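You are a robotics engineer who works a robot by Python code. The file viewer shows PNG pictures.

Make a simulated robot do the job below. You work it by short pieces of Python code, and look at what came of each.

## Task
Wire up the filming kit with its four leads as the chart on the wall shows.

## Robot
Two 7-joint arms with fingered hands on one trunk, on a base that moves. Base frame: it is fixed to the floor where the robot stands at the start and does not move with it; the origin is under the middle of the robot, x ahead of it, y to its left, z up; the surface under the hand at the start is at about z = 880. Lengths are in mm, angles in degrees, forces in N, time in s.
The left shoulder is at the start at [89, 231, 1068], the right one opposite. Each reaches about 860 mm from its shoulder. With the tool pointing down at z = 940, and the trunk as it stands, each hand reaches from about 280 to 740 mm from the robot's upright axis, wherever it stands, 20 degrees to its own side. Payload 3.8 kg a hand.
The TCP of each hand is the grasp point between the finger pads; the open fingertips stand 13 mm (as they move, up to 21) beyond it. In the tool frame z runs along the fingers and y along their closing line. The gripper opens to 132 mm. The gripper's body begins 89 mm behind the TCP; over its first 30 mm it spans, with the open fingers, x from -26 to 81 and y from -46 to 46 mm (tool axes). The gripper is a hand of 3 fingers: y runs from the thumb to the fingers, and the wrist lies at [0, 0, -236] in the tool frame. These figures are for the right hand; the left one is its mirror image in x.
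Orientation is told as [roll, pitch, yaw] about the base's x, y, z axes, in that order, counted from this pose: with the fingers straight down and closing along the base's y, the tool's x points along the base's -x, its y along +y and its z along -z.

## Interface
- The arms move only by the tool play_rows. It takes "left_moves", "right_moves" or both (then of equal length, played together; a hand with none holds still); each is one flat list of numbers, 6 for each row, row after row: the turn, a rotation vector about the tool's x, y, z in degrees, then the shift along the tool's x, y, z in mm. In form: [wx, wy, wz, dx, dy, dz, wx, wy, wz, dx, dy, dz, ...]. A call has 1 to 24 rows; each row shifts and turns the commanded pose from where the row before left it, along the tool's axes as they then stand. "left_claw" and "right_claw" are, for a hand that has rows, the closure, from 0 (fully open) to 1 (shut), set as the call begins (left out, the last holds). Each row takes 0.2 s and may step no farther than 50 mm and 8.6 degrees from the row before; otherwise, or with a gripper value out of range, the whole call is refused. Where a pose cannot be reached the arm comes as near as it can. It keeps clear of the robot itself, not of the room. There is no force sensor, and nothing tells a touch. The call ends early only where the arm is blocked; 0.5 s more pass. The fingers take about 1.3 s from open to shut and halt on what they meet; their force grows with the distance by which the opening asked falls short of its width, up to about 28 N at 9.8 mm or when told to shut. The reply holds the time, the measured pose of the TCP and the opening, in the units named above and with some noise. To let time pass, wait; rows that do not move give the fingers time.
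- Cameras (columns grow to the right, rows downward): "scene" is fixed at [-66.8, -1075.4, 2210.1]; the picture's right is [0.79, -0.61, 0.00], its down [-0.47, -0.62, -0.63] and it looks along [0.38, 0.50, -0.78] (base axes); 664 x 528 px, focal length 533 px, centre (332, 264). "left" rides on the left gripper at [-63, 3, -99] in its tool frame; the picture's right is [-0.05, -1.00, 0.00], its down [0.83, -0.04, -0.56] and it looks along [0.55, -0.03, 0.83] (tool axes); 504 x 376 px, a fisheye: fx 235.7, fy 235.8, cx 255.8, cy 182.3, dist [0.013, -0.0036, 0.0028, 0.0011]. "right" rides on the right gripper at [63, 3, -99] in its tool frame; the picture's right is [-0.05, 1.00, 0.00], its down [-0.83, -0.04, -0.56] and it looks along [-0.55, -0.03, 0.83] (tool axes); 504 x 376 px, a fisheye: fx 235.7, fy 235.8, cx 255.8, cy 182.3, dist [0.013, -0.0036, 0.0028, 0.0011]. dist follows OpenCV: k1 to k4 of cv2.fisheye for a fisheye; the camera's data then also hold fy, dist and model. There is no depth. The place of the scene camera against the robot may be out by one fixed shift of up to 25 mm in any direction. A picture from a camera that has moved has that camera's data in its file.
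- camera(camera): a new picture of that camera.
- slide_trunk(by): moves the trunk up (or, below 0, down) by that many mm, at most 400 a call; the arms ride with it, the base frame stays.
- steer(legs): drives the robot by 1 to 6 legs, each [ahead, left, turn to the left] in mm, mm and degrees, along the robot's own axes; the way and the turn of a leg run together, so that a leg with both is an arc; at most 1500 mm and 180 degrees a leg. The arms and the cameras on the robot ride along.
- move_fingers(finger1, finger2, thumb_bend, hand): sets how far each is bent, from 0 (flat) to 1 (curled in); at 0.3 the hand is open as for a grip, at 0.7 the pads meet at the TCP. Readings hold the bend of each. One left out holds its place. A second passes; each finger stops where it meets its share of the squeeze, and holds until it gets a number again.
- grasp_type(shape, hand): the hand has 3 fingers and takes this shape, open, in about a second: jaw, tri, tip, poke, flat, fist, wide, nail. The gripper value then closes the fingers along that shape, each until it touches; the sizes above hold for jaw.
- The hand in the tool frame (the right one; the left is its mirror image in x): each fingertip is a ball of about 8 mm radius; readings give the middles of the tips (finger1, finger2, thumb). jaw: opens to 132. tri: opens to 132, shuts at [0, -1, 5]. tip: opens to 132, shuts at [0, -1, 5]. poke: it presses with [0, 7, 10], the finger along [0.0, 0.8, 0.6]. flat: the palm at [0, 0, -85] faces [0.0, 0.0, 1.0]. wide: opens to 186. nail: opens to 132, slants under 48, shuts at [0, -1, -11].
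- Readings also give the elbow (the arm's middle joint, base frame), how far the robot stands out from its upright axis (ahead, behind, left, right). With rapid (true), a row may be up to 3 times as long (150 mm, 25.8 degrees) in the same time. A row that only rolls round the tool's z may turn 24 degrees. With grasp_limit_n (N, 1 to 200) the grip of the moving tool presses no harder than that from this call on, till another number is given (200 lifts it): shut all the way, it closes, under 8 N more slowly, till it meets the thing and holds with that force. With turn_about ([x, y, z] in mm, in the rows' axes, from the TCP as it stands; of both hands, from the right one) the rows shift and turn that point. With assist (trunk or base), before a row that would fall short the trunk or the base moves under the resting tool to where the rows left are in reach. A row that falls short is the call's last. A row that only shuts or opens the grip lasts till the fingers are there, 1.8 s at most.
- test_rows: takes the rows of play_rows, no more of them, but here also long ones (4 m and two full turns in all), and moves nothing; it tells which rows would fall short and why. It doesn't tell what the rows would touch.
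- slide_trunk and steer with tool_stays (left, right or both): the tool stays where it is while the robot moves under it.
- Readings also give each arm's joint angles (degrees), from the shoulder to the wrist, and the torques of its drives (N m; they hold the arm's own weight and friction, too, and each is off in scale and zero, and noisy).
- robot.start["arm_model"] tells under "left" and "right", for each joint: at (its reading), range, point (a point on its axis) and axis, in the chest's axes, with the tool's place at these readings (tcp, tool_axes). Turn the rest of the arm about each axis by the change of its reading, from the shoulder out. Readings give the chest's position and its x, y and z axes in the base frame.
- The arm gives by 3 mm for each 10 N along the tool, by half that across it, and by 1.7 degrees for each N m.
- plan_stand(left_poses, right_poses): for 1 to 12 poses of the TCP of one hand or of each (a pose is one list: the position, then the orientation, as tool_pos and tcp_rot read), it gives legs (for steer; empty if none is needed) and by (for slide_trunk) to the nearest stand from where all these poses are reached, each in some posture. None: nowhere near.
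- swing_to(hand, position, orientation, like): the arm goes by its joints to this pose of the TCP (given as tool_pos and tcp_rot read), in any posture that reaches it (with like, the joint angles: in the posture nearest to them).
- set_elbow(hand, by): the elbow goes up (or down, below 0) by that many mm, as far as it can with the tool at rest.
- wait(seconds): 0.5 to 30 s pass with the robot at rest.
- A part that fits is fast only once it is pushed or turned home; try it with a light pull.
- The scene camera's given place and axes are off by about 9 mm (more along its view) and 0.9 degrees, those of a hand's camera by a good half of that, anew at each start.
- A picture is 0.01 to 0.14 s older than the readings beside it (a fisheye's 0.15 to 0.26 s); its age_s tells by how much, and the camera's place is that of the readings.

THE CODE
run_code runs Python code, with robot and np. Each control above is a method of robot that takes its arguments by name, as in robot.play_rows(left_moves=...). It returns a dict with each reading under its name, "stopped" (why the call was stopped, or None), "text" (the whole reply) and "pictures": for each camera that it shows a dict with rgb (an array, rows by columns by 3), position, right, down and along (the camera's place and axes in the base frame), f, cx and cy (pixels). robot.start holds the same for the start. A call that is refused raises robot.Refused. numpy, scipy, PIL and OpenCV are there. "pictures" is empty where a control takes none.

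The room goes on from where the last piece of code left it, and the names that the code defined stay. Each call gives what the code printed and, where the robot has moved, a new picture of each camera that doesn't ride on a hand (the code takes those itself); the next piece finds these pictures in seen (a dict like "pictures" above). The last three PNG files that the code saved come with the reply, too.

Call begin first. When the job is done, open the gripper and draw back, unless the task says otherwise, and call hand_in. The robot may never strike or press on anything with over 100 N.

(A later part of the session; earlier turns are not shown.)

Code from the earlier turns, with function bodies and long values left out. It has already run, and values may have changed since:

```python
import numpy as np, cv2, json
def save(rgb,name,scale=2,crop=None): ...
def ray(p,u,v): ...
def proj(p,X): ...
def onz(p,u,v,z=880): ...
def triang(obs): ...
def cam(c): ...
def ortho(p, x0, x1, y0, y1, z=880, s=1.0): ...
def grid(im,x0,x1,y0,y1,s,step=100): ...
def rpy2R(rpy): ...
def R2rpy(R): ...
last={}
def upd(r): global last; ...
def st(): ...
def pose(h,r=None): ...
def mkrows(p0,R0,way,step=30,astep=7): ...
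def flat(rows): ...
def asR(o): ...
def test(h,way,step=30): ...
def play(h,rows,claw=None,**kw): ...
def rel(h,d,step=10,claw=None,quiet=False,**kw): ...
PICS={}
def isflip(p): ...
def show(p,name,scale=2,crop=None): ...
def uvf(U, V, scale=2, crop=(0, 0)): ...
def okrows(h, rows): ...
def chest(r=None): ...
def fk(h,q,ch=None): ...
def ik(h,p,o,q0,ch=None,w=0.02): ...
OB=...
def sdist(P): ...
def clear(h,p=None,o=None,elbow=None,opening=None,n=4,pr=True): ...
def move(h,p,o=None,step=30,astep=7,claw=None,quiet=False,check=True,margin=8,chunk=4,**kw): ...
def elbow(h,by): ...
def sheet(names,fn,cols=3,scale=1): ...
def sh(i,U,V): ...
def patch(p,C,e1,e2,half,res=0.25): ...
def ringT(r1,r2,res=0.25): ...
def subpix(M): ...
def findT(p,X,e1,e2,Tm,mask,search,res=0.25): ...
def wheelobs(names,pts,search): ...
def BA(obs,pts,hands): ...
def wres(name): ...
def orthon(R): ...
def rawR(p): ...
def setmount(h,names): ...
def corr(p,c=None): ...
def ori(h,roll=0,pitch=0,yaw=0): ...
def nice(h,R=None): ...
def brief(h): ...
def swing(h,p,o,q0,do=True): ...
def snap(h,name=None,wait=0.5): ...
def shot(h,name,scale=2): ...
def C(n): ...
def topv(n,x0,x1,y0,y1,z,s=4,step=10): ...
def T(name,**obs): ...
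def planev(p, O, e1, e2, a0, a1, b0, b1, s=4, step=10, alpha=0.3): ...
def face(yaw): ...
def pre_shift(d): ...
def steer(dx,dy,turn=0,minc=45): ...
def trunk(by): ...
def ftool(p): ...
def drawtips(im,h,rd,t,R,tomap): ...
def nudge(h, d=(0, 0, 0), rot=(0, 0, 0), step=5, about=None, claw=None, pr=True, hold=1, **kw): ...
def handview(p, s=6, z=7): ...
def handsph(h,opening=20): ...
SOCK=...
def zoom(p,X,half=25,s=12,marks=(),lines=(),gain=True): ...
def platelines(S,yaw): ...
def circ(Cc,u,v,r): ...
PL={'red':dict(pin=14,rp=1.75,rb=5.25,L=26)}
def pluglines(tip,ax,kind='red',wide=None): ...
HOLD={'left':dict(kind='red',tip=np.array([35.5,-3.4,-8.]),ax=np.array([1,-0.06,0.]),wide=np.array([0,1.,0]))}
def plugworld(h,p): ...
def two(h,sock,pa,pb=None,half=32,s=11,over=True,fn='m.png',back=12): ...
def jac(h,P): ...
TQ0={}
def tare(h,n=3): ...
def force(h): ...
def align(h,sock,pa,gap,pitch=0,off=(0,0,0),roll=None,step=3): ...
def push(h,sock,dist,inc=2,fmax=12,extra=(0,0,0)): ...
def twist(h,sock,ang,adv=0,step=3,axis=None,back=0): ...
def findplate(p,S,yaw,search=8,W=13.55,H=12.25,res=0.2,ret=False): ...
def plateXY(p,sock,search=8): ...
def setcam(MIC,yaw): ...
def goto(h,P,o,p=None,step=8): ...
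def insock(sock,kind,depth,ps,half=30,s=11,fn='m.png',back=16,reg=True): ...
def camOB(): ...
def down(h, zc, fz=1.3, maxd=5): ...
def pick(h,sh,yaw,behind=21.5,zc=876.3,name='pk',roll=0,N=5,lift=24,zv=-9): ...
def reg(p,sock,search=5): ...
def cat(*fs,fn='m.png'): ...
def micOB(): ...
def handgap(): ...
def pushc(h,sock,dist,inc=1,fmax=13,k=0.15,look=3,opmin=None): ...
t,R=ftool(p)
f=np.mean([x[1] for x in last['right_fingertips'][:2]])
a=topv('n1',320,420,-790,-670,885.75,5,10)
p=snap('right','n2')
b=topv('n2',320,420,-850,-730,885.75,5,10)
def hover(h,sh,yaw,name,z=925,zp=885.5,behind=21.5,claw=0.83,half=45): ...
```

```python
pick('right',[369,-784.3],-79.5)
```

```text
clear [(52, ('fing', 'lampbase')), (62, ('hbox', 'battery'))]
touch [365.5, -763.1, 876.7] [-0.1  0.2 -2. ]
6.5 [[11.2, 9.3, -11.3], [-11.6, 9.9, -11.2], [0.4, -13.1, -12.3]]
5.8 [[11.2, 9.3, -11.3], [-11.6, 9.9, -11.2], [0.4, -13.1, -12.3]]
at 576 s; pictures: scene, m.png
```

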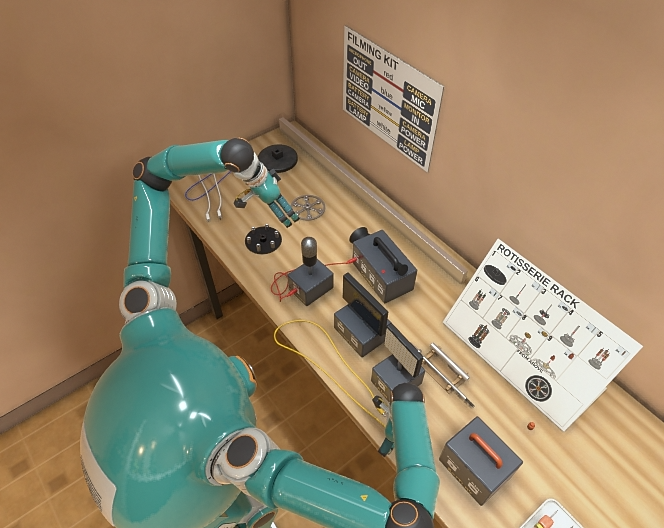

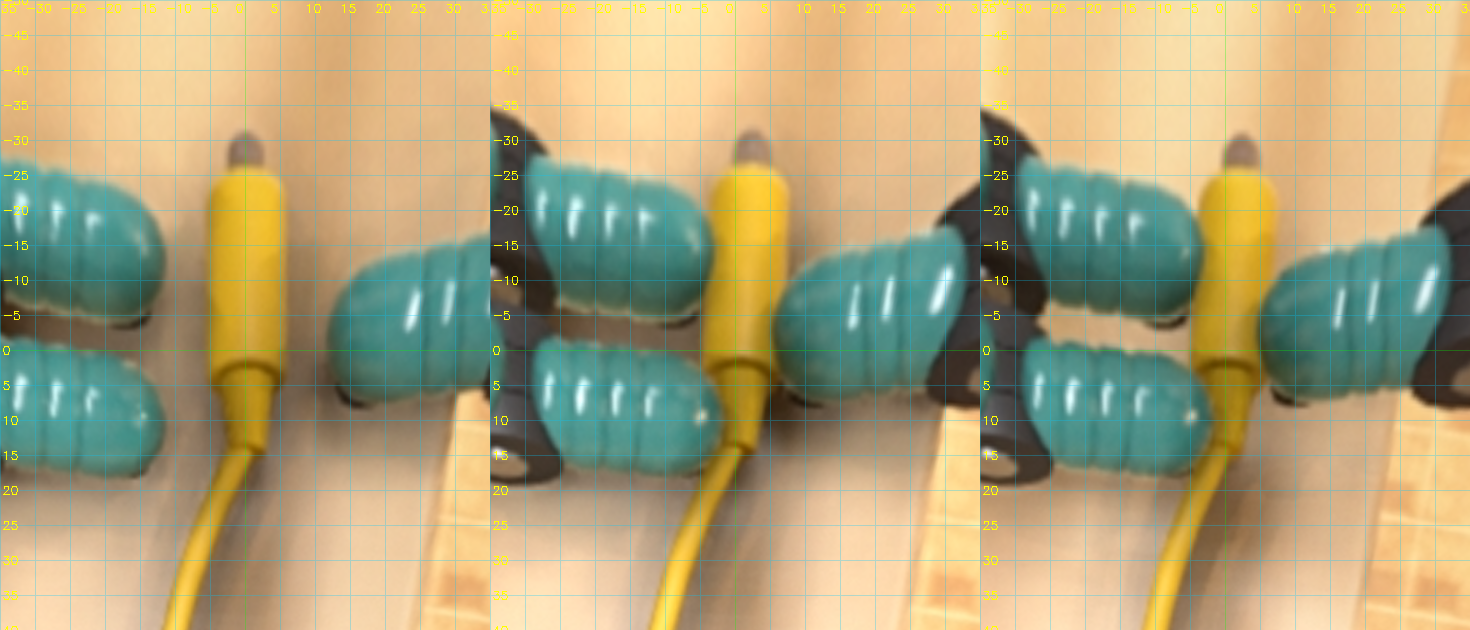

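```python
nudge('right',claw=1.0,grasp_limit_n=10,hold=1,pr=False)
HOLD['right']=dict(kind='yellow',tip=np.array([-31.,-2.5,-8.2]),ax=np.array([-1,-0.05,0.]),wide=np.array([0,1.,0]))
move('right',[368,-800,925],ori('right',0,0,-60),step=15)
move('right',[375,-885,922],ori('right',0,0,-10),step=15)
move('right',[383,-890,919],ori('right',0,0,3.3),step=10)
p=snap('right','n4');reg(p,'BCAM');plateXY(p,'BLAMP');two('right','BCAM',p,None,half=32,s=11,fn='a.png')
save(topv('n4',410,551,-1000,-850,987,5,10)[:704],'b.png',1);cat('a.png','b.png')
```

```text
right pos [368.7, -800.2, 925.2] ori [  0.2   0.2 -60.1] open 4.7 q [121.7, 99.7, -107.7, 122.1, 100.9, -73.5, 12.9] elb [135.6, -974.5, 1241.6] t 579.6
 clear [(55, ('fing', 'battery')), (55, ('tip', 'battery')), (56, ('hbox', 'battery'))]
right pos [375.2, -886.3, 922.0] ori [-0.5 -0.3 -9.7] open 2.3 q [115.7, 106.2, -105.0, 112.8, 101.1, -74.9, -53.4] elb [104.2, -984.9, 1228.2] t 582.2
 clear [(21, ('fing', 'battery')), (25, ('tip', 'battery')), (38, ('body', 'battery'))]
right pos [383.0, -888.2, 919.9] ori [0.3 0.2 2.9] open 2.3 q [114.3, 105.0, -104.3, 110.0, 102.4, -74.4, -68.1] elb [110.7, -985.1, 1231.3] t 583.1
 clear [(21, ('fing', 'battery')), (21, ('tip', 'battery')), (32, ('body', 'battery'))]
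BCAM shift [-0.8  0.6] score 6.1 [ 423.9 -890.   925.9]
BLAMP shift [-1.1  0.5] score 1.0 [ 424.8 -954.9  925.9]
tip [ 413.9 -889.   927.9] ax [1.0, 0.001, -0.003]
at 584 s; pictures: scene, m.png
```

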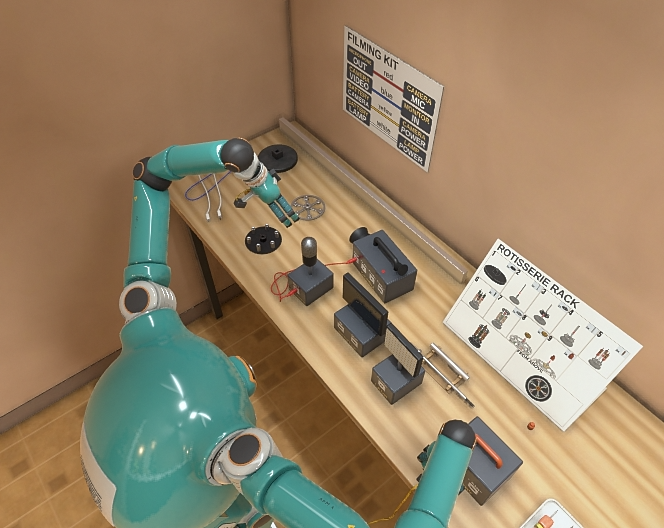

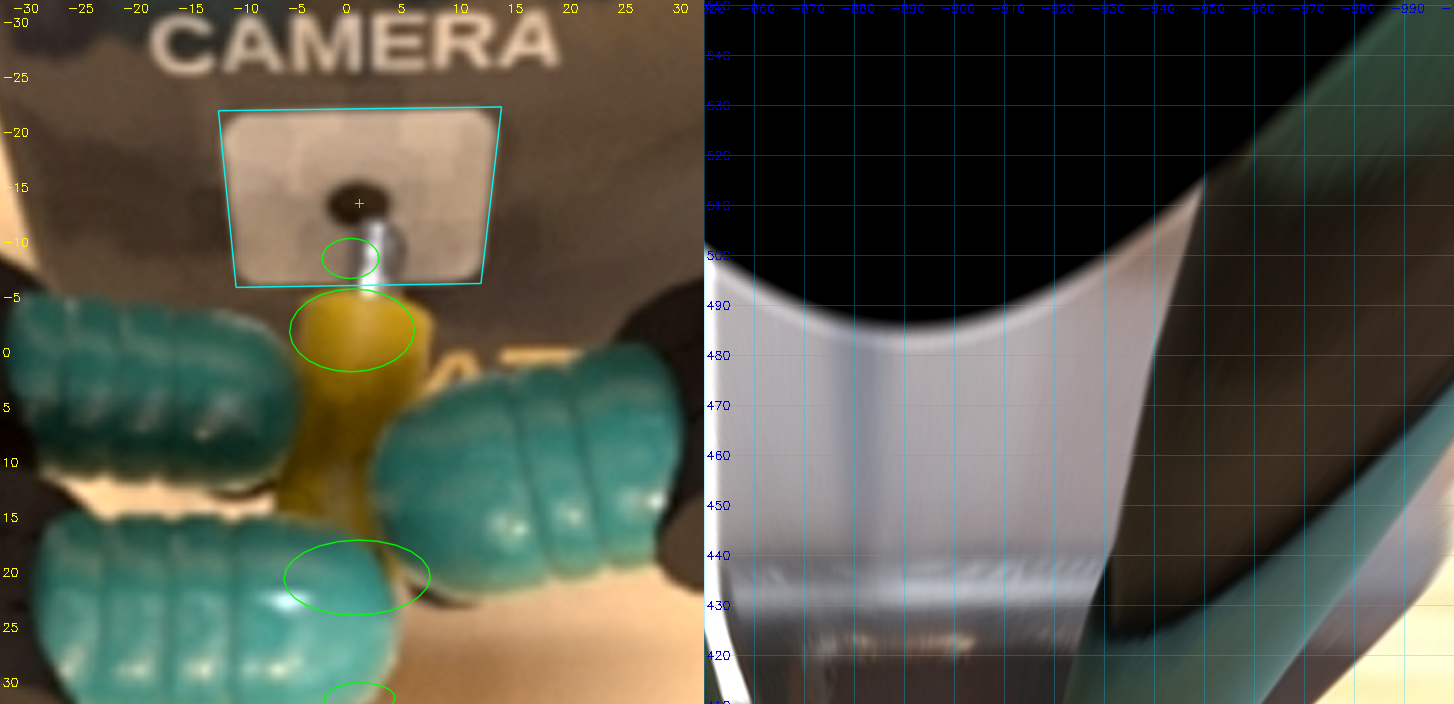

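```python
show(p,'n4');print(last['right_fingertips']);q=snap('left','n5');show(q,'n5')
```

```text
[[11.8, 3.9, -14.8], [-11.6, 9.9, -11.2], [-0.4, -11.4, -13.2]]
at 586 s; pictures: scene, n4.png, n5.png
```

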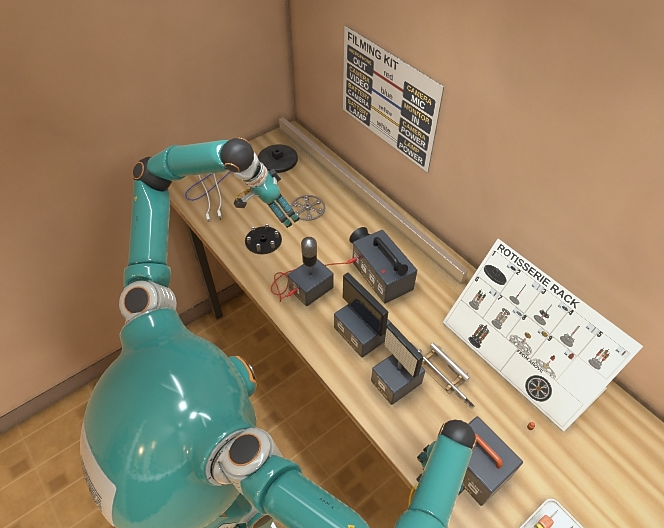

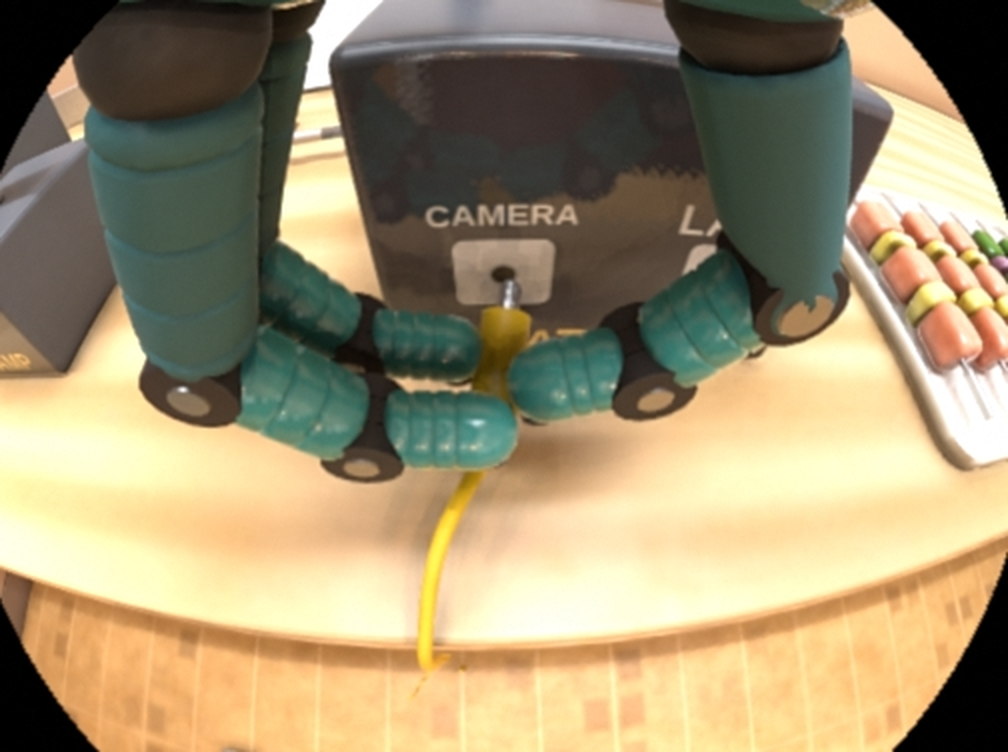

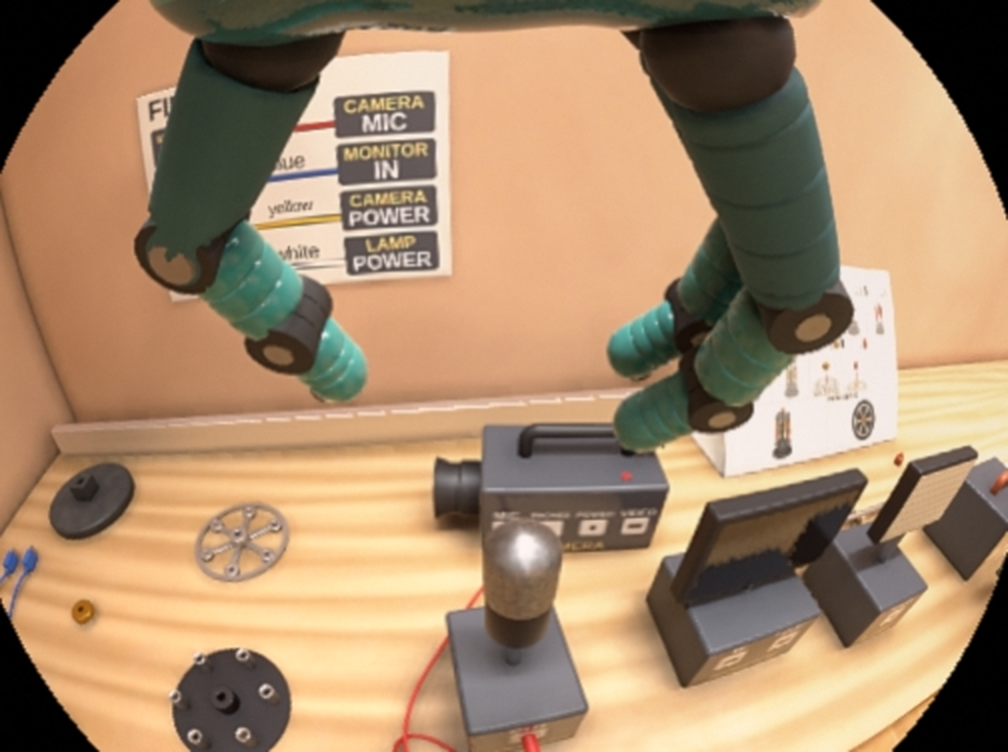

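```python
move('left',[385,-480,1200],ori('left',0,-35,-60),claw=0.45,step=40,astep=8)
move('left',[378,-760,1010],ori('left',0,-45,-88),step=35,astep=8);handgap()
pa=snap('right','n6');pb=snap('left','n7',0);print(last['right_opening'],last['right_fingertips'])
show(pb,'n7');B=two('right','BCAM',pa,pb,half=32,s=11)
```

```text
left pos [385.4, -479.7, 1199.1] ori [ -0.  -34.8 -60.3] open 73.1 q [127.9, 58.1, -59.4, 110.8, 107.2, -75.6, -60.6] elb [291.3, -83.1, 1296.8] t 590.2
 clear [(134, ('tip', 'screen')), (141, ('fing', 'screen')), (151, ('tip', 'lamppanel'))]
left pos [377.4, -760.5, 1011.7] ori [  0.2 -45.1 -87.7] open 73.1 q [113.9, 14.6, -71.3, 82.0, 88.8, -47.6, -85.0] elb [348.3, -294.8, 1161.9] t 592.7
 clear [(22, ('fing', 'lamppanel')), (39, ('body', 'lamppanel')), (51, ('tip', 'lamppanel'))]
hand gap 70
1.3 [[11.9, 3.0, -13.9], [-11.4, 10.4, -10.4], [0.1, -10.7, -12.3]]
tip [ 414.2 -889.5  927.3] ax [1.0, 0.001, -0.003]
at 593 s; pictures: scene, n7.png, m.png
```

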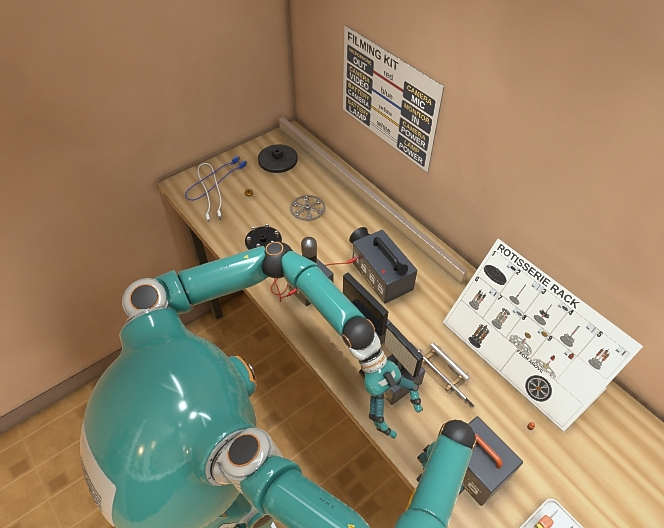

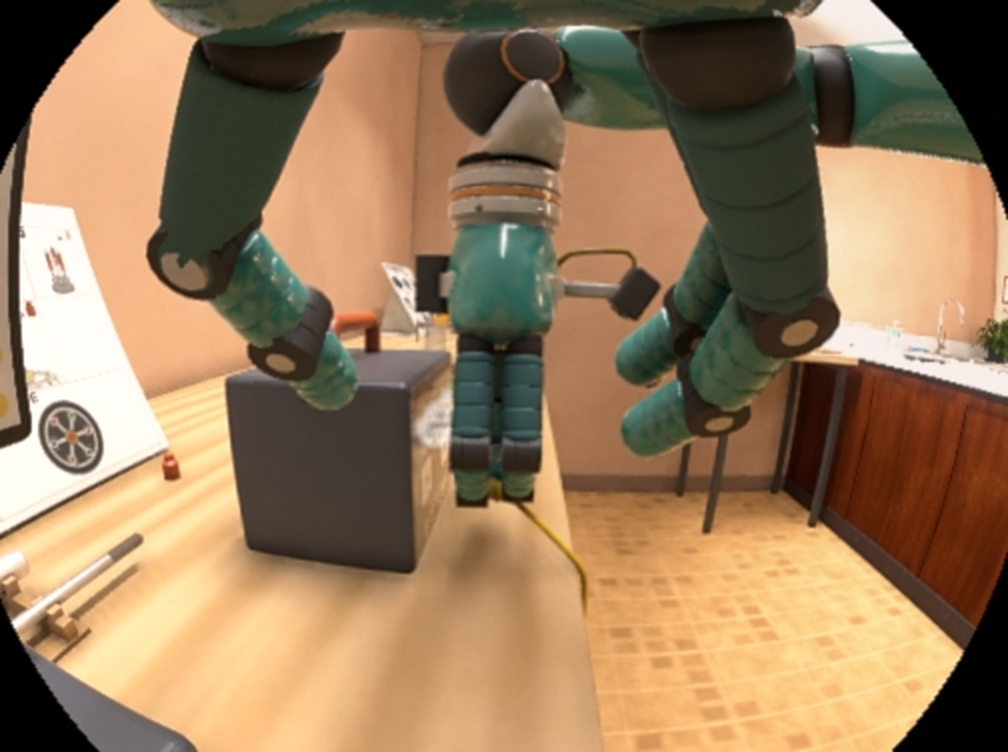

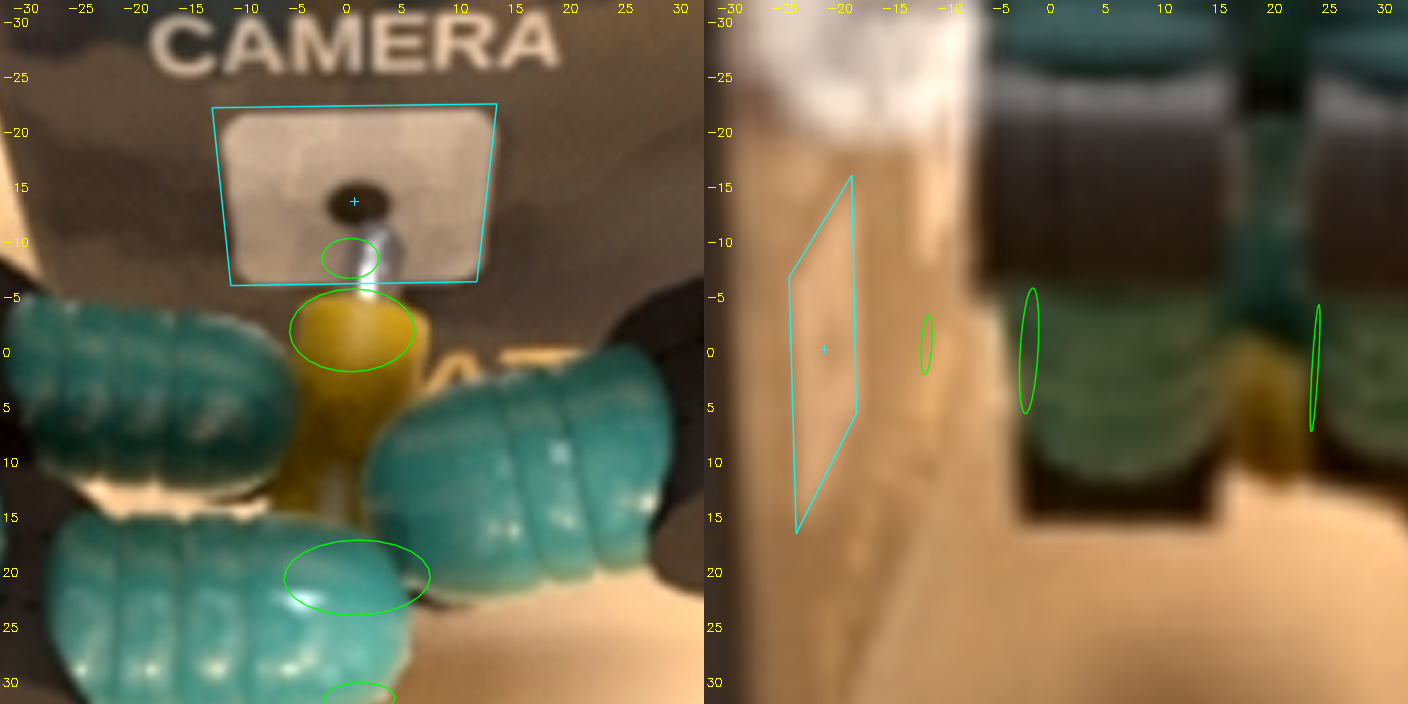

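```python
t=ftool(pa)[0]
R=pose('right')[1];dz=t[2]-876.0
rows=[[0,0,0]+list(R.T@np.array([0,0,-d])) for d in(12,12,10,dz-34-4,2,2)]+[[0]*6]
play('right',rows,claw=1.0,grasp_limit_n=5)
pa=snap('right','n8');pb=snap('left','n9',0);print(last['right_tool_pos'],last['right_opening'],last['right_fingertips'],last['right_joint torques'])
t,R=ftool(pa)
save(np.hstack([handview(pa,7,-9),zoom(pb,t+[0,0,10],45,7)[0]]),'m.png',1)
```

```text
[384.0, -887.9, 881.1] 2.7 [[11.5, 3.7, -14.6], [-11.6, 8.8, -11.9], [0.1, -10.7, -12.3]] [4.69, 1.18, 2.73, 0.3, 0.03, 0.26, 0.03]
at 595 s; pictures: scene, m.png
```

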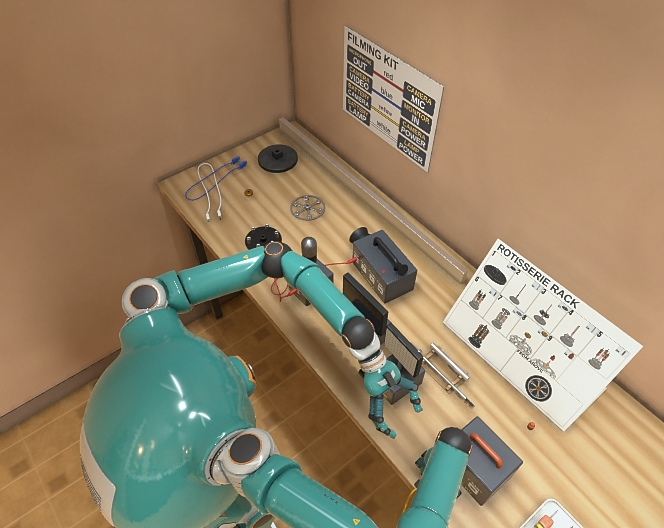

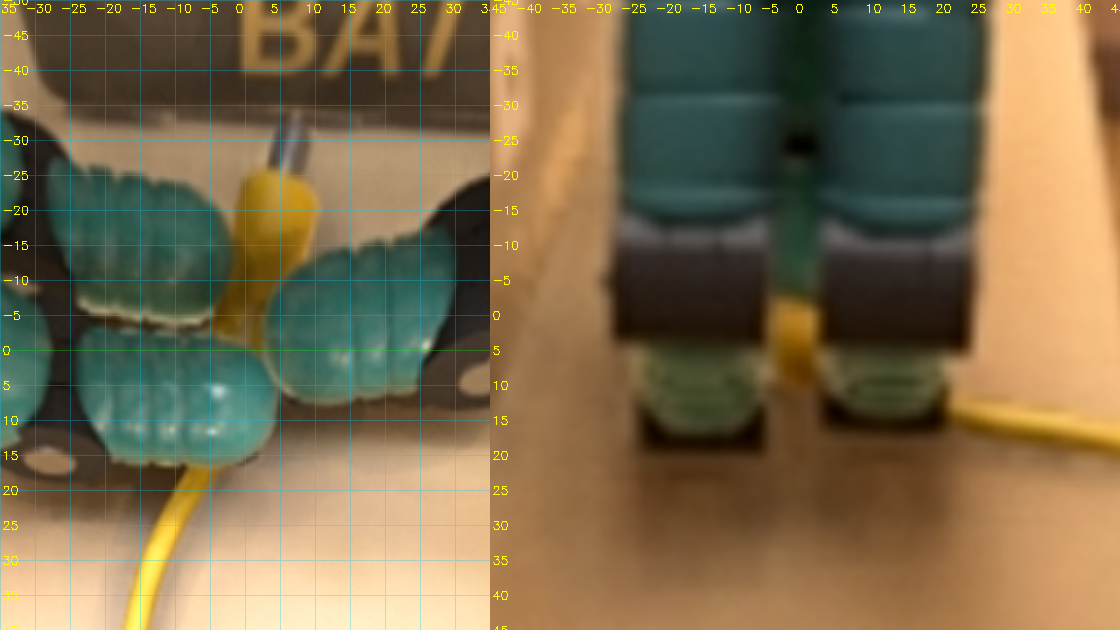

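```python
tq=lambda h:np.array(last[h+'_joint torques'])
print('free',PICS['n6']['rd']['right_joint torques'],PICS['n4']['rd']['right_joint torques'])
TQ0['right']=np.mean([PICS[k]['rd']['right_joint torques'] for k in('n4','n6')],0)
print(force('right'))
for i in range(5):
    nudge('right',[0,0,1],pr=False);F=force('right');print(last['right_tool_pos'],F,last['right_opening'])
    if F[2]>-3: break
move('left',[350,-560,1060],ori('left',0,-30,-60),step=30);handgap()
pa=snap('right','n10')
nudge('right',[0,20,0],step=3,pr=False);pb=snap('right','n11');print(last['right_tool_pos'],force('right'),last['right_opening'],last['right_fingertips'])
save(np.hstack([handview(p_,7,-9) for p_ in(pa,pb)]),'m.png',1)
```

```text
free [7.78, 0.85, 6.3, -0.85, 0.0, 0.02, 0.06] [8.07, 1.69, 5.95, -0.68, 0.0, -0.07, 0.11]
[  0.8   0.6 -12.1]
[383.9, -888.1, 881.3] [  0.7  -0.2 -11.6] 2.5
[383.7, -888.2, 881.4] [ 0.4 -0.6 -7.8] 2.4
[383.6, -888.1, 881.5] [-0.1  0.3 -4.4] 2.8
[382.3, -889.0, 881.1] [ 0.8  0.3 -5.9] 2.8
[382.1, -889.3, 881.5] [-0.1  0.  -2.9] 2.1
left pos [350.2, -559.9, 1060.6] ori [ -0.2 -29.9 -60. ] open 73.1 q [124.9, 42.1, -71.3, 117.5, 89.9, -68.0, -41.9] elb [335.7, -162.1, 1263.8] t 601.1
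 clear [(71, ('fing', 'lamppanel')), (71, ('tip', 'lamppanel')), (92, ('fing', 'screen'))]
hand gap 254
[382.6, -869.8, 881.8] [ 0.2  2.1 -4.2] 2.0 [[12.0, 4.1, -12.4], [-12.0, 9.2, -9.8], [0.0, -12.0, -13.0]]
at 604 s; pictures: scene, m.png
```

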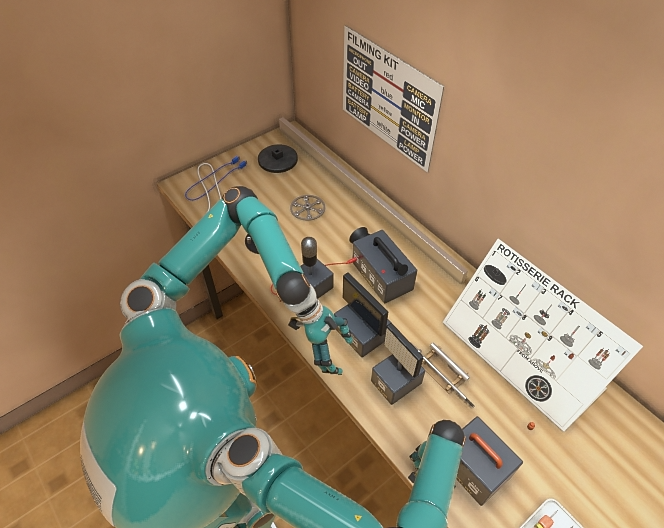

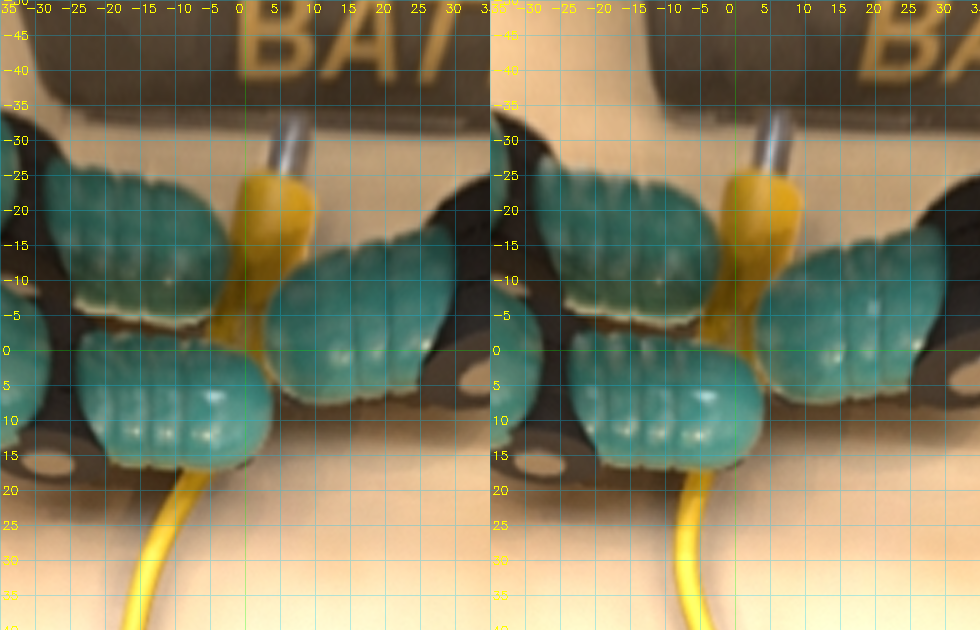

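```python
def drag(h,d,seg=12,fz=-3,step=4):
    d=np.asarray(d,float);N=int(np.ceil(np.linalg.norm(d)/seg));dz=0
    for i in range(N):
        nudge(h,d/N+[0,0,dz],step=step,pr=False,hold=0)
        if last.get('stopped'): break
    print(last[h+'_tool_pos'],last[h+'_opening'],last[h+'_fingertips'],last[h+'_joint torques'])
drag('right',[0,50,0],seg=25);pa=snap('right','n12')
drag('right',[0,50,0],seg=25);pb=snap('right','n13')
clear('right',[505,-770,881],None,False)
drag('right',[50,0,0],seg=25);pc=snap('right','n14')
save(np.hstack([handview(p_,7,-9) for p_ in(pa,pb,pc)]),'m.png',1)
```

```text
[382.8, -818.6, 883.1] 1.9 [[12.0, 4.1, -12.4], [-12.0, 9.2, -9.8], [0.0, -12.0, -13.0]] [7.81, 0.22, 5.42, 0.45, 0.21, 0.47, 0.11]
[383.1, -768.2, 882.1] 1.6 [[12.0, 4.1, -12.4], [-12.0, 9.2, -9.8], [0.0, -12.0, -13.0]] [9.15, 0.24, 5.01, 0.26, 0.13, 0.46, 0.14]
 clear [(23, ('body', 'lamppanel')), (23, ('fing', 'battery')), (25, ('tip', 'shaft')), (26, ('fing', 'lampbase'))]
[433.6, -765.5, 883.7] 1.6 [[12.0, 4.1, -12.4], [-11.9, 10.2, -9.9], [0.0, -12.0, -13.0]] [10.53, 1.46, 5.7, -1.25, -0.27, 0.45, 0.05]
at 616 s; pictures: scene, m.png
```

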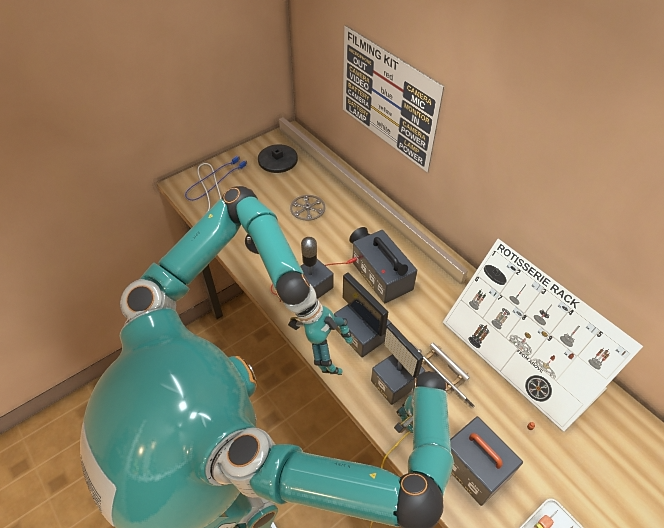

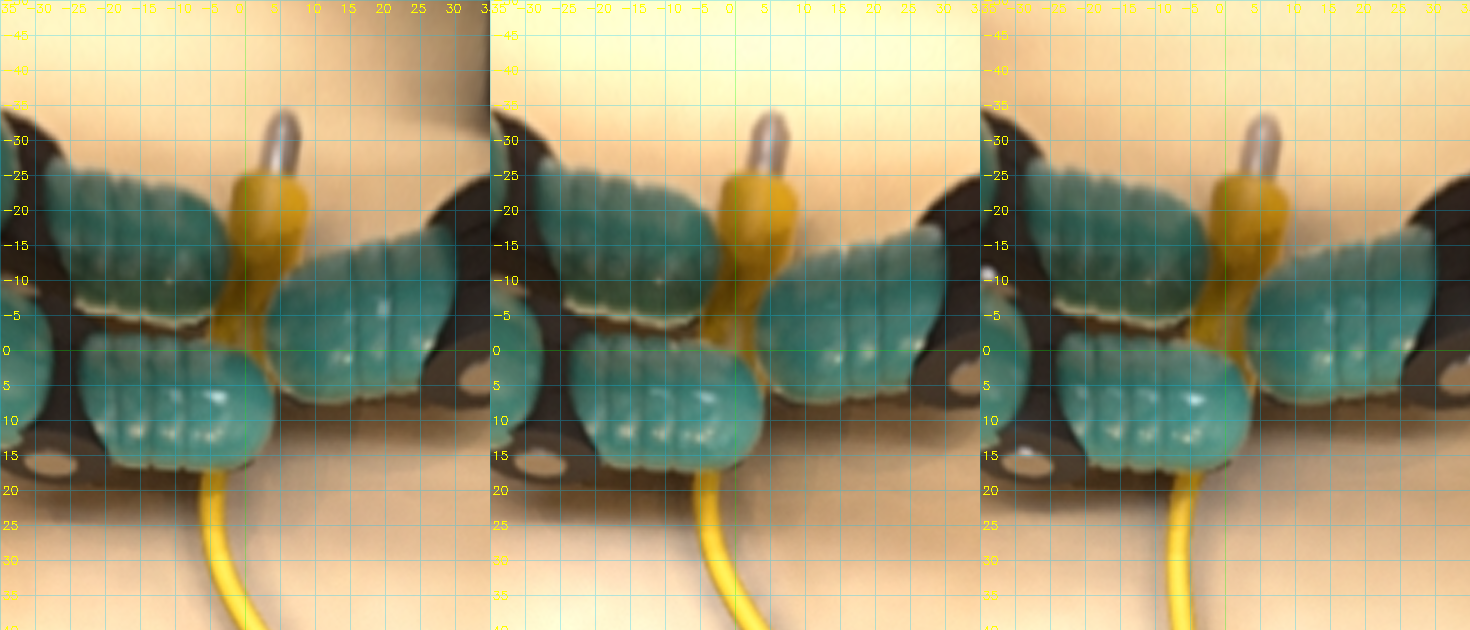

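```python
drag('right',[70,-3,-0.5],seg=25);clear('right')
move('left',[335,-690,1000],ori('left',-15,0,-20),claw=0.7,step=25);handgap()
p=shot('left','n15');save(topv('n15',300,520,-860,-660,882,4,10),'m.png',1)
```

```text
[502.9, -770.2, 882.9] 1.9 [[12.0, 4.1, -12.4], [-11.9, 10.2, -9.9], [0.0, -12.0, -13.0]] [12.55, 2.57, 5.34, -1.7, -0.19, 0.47, 0.06]
 clear [(23, ('body', 'lamppanel')), (23, ('fing', 'battery')), (26, ('forearm', 'lamppanel')), (27, ('fing', 'lampbase'))]
left pos [336.1, -690.9, 999.3] ori [-14.7   0.2 -20.1] open 40.1 q [124.4, 9.6, -74.2, 72.7, 107.4, -77.3, -20.7] elb [326.1, -336.9, 1218.6] t 625.1
 clear [(66, ('hbox', 'lamppanel')), (80, ('body', 'lamppanel')), (82, ('fing', 'lampbase'))]
hand gap 86
at 626 s; pictures: scene, n15.png, m.png
```

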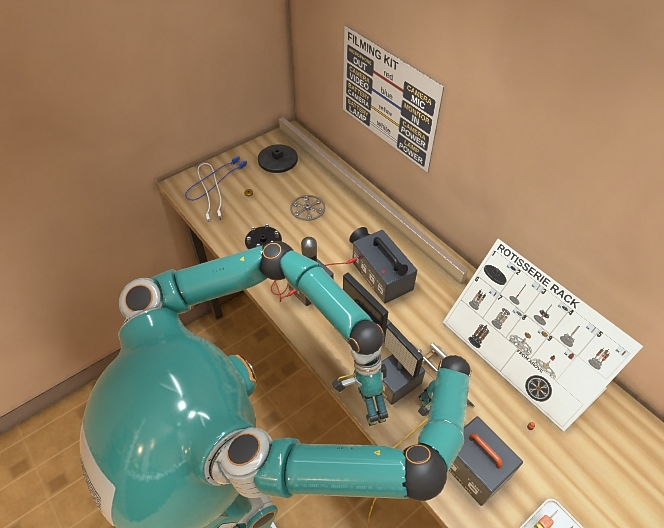

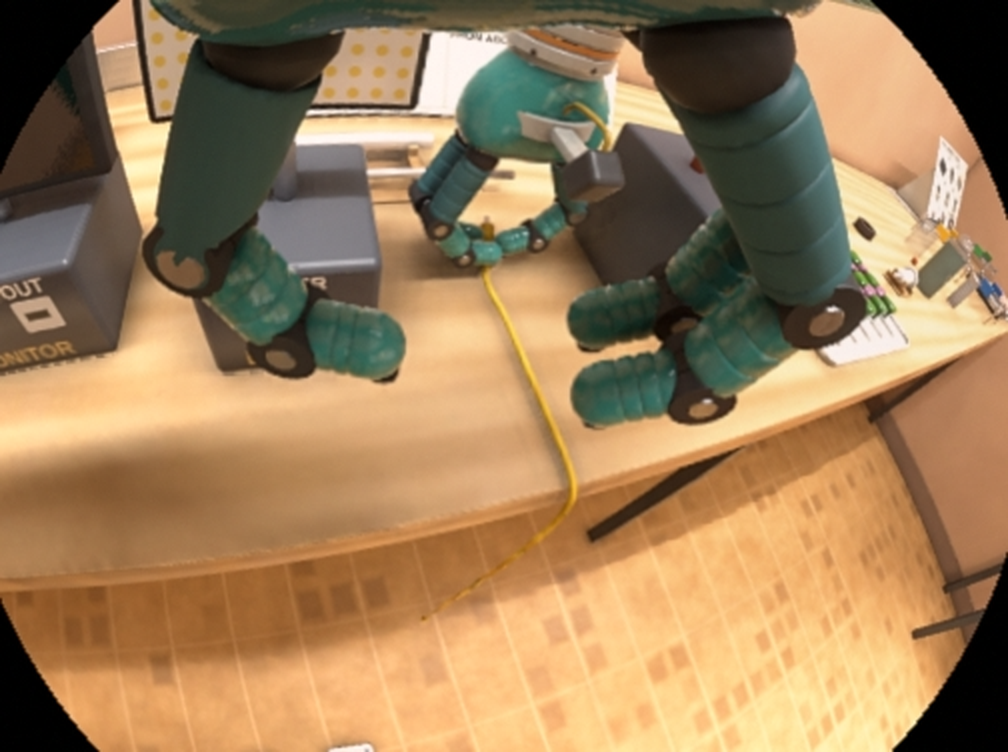

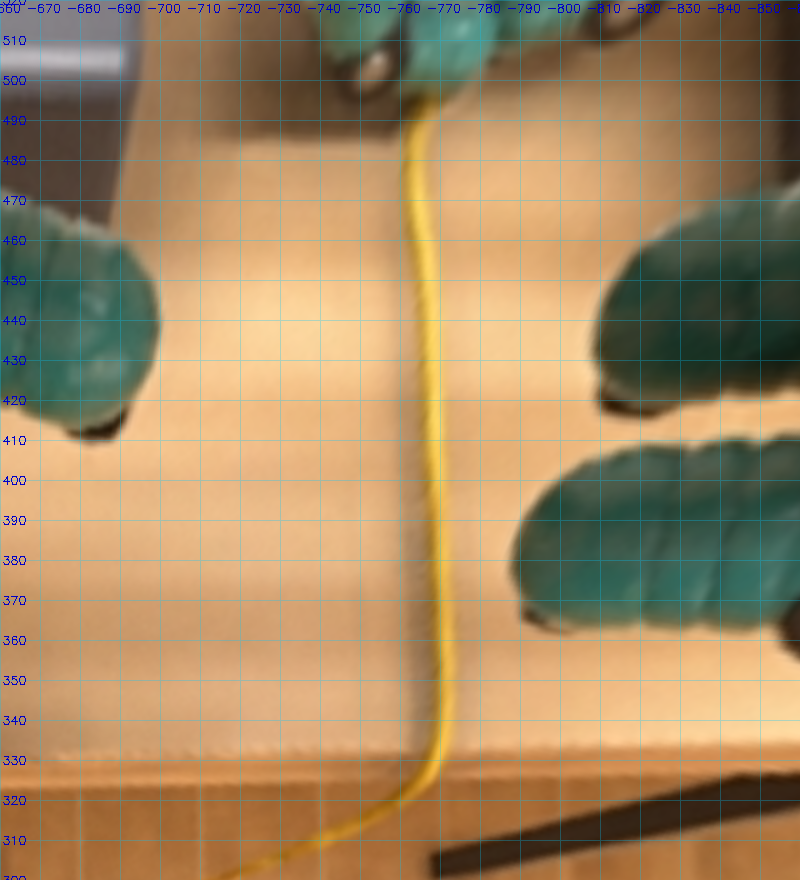

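```python
move('left',[340,-560,1010],ori('left',0,0,-60),claw=0.96,step=30,grasp_limit_n=200);handgap()
p0=pose('right')[0]
for i in range(2):
    r=upd(robot.steer(legs=[[0,-70,0]],tool_stays='right'));print(r['robot x, y, heading'],pose('right')[0]-p0,last['right_opening'],last['right_joint torques']);brief('right');clear('right',n=2);handgap()
    if last['right_opening']<0.5 or r.get('stopped'): break
pa=snap('right','n16');save(handview(pa,6,-9),'m.png',1);brief('left')
```

```text
left pos [339.0, -559.4, 1008.4] ori [  0.   -0.3 -59.8] open 4.4 q [125.4, 24.5, -74.7, 93.3, 106.2, -89.3, -53.6] elb [343.5, -261.5, 1237.6] t 627.9
 clear [(78, ('fing', 'lamppanel')), (84, ('body', 'lamppanel')), (92, ('hbox', 'lamppanel'))]
hand gap 169
[-30.6, -519.6, 0.0] [ 0.1  0.5 -0.1] 2.4 [13.37, 3.02, 5.27, -0.36, 0.04, 0.35, 0.07]
right pos [504.2, -768.9, 882.7] ori [0.4 0.1 3. ] open 2.4 q [115.1, 67.6, -105.4, 93.1, 106.0, -67.8, -49.1] elb [284.6, -944.5, 1224.7] t 630.0
 clear [(22, ('body', 'lamppanel')), (24, ('fing', 'battery'))]
hand gap 118
[-29.5, -588.3, 0.0] [ 0.1 -0.2  0.4] 2.2 [14.69, 3.75, 4.81, -0.71, -0.25, -0.23, 0.12]
right pos [504.2, -769.6, 883.2] ori [0.4 0.  2.9] open 2.2 q [116.1, 59.0, -104.1, 92.3, 106.1, -67.7, -40.9] elb [312.3, -973.9, 1222.7] t 632.0
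 clear [(22, ('body', 'lamppanel')), (23, ('fing', 'battery'))]
hand gap 75
left pos [340.2, -697.6, 1008.2] ori [  0.   -0.2 -59.7] open 4.4 q [124.7, 24.2, -75.1, 93.1, 106.1, -88.9, -53.8] elb [344.8, -397.0, 1241.6] t 632.5
at 633 s; pictures: scene, m.png
```

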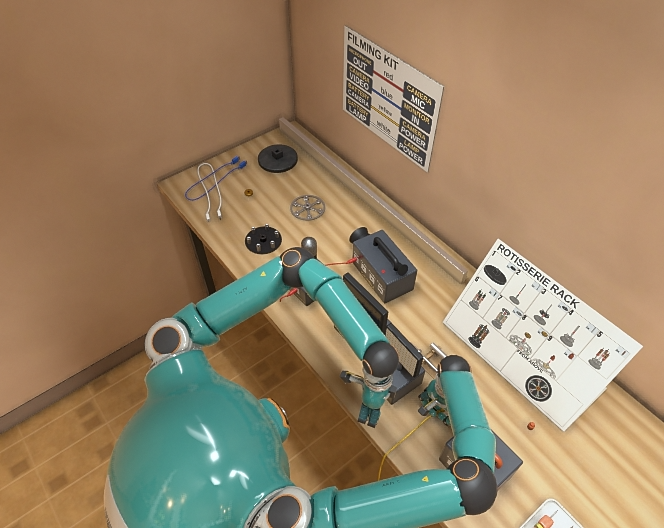

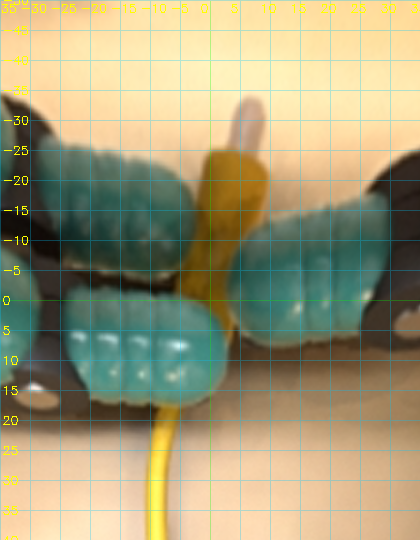

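```python
o=ori('left',0,0,-90)
move('left',[348,-760,960],o,step=15);handgap()
p=snap('left','n17');a=topv('n17',320,420,-820,-720,882,5,10)
goto('left',[349,-770.5,888],o,p=p,step=8);handgap();tare('left',2)
for i in range(14):
    nudge('left',[0,0,-1],hold=1,pr=False);F=force('left')
    if F[2]<-5: break
print(last['left_tool_pos'],F,last['left_fingertips'])
p=snap('left','n18');b=topv('n18',320,420,-820,-720,882,5,10);save(np.hstack([a,b]),'m.png',1)
```

```text
left pos [347.0, -761.1, 960.4] ori [  0.    0.1 -90.1] open 4.4 q [121.2, 11.2, -75.9, 78.8, 99.8, -88.4, -86.9] elb [334.5, -462.9, 1197.8] t 634.5
 clear [(74, ('fing', 'lamppanel')), (83, ('body', 'lamppanel')), (89, ('fing', 'lampbase'))]
hand gap 13
hand gap 24
[348.6, -771.4, 878.7] [-1.3 -0.8 -7.3] [[-12.5, 10.3, -10.9], [13.0, 10.8, -11.4], [0.2, -10.9, -11.5]]
at 645 s; pictures: scene, m.png
```

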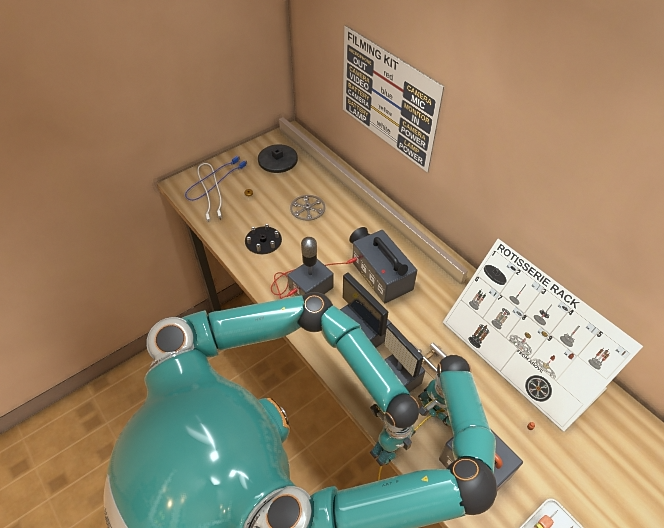

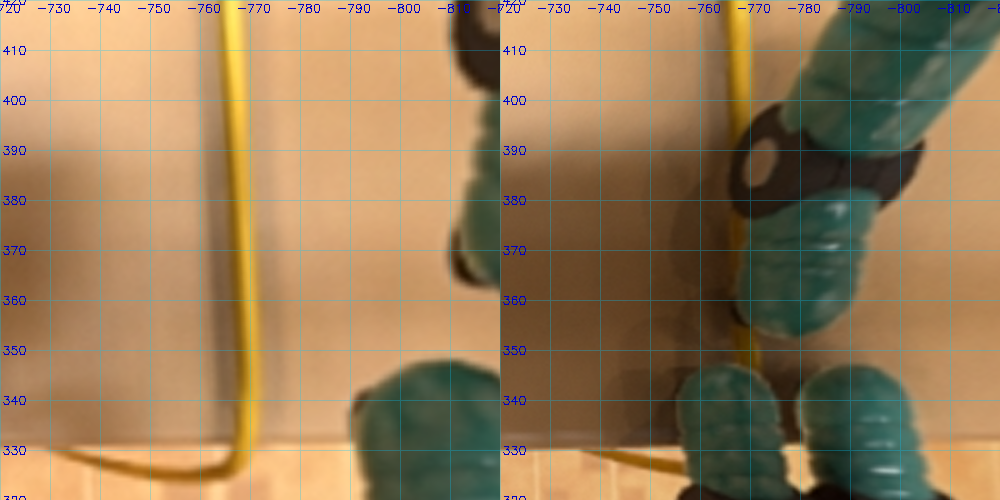

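```python
a=topv(snap('right'),400,560,-820,-720,882,4,10)
drag('right',[-12,0,0],seg=12,step=3);handgap()
b=topv(snap('right'),400,560,-820,-720,882,4,10);c=topv(snap('left',wait=0),340,500,-820,-720,882,4,10)
save(np.hstack([a,b,c]),'m.png',1);print(force('left'))
```

```text
[491.5, -769.7, 883.6] 2.0 [[12.0, 5.5, -12.4], [-11.9, 10.2, -9.9], [0.0, -12.0, -13.0]] [14.27, 3.87, 4.87, -0.27, 0.12, -0.16, 0.09]
hand gap 15
[-0.8 -0.7 -7.6]
at 647 s; pictures: scene, m.png
```

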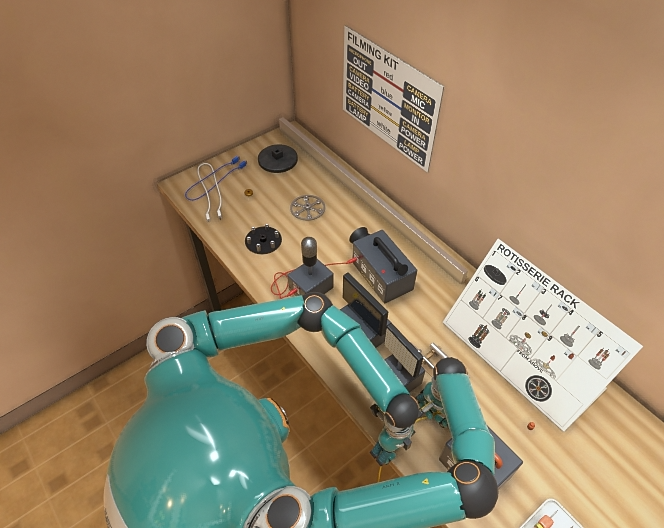

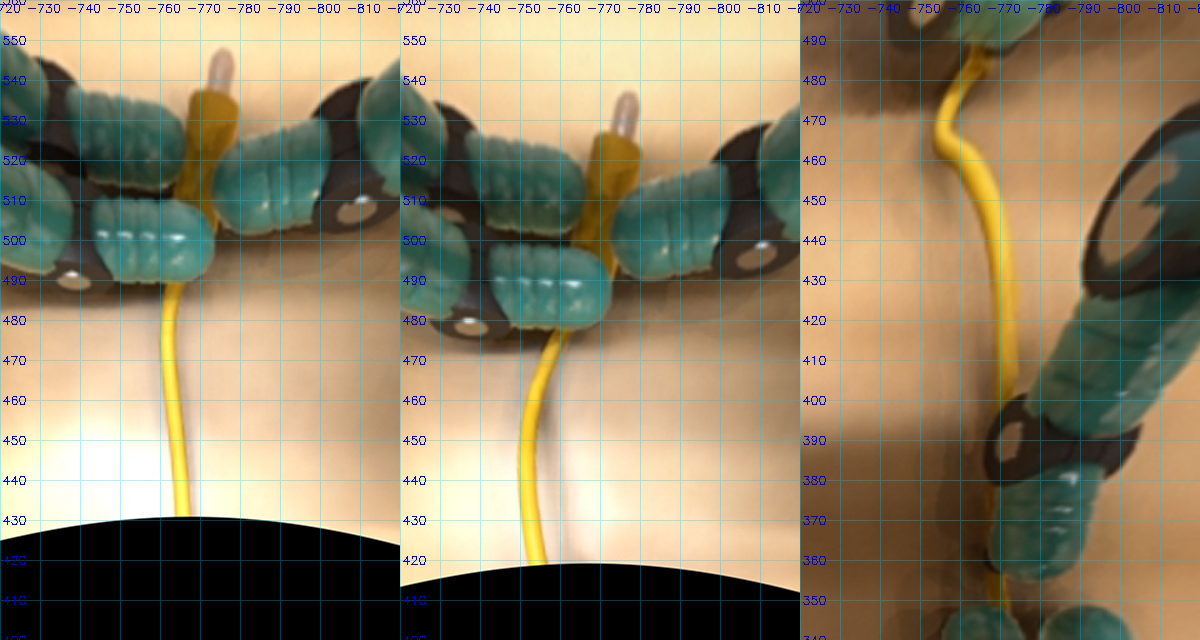

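```python
drag('right',[10,0,0],seg=12,step=3)
nudge('right',claw=0.83,grasp_limit_n=200,hold=5,pr=False);nudge('right',[4,0,22],step=6,pr=False);handgap()
p=snap('right','n19');print(ftool(p)[0]);save(topv('n19',465,555,-815,-725,885.75,8,5),'m.png',1)
```

```text
[499.8, -768.8, 882.9] 2.4 [[12.0, 5.5, -12.4], [-11.9, 10.2, -9.9], [0.0, -12.0, -13.0]] [14.77, 3.55, 5.55, -1.49, -0.13, 0.09, 0.08]
hand gap 28
[ 506.2 -768.8  904.9]
at 653 s; pictures: scene, m.png
```

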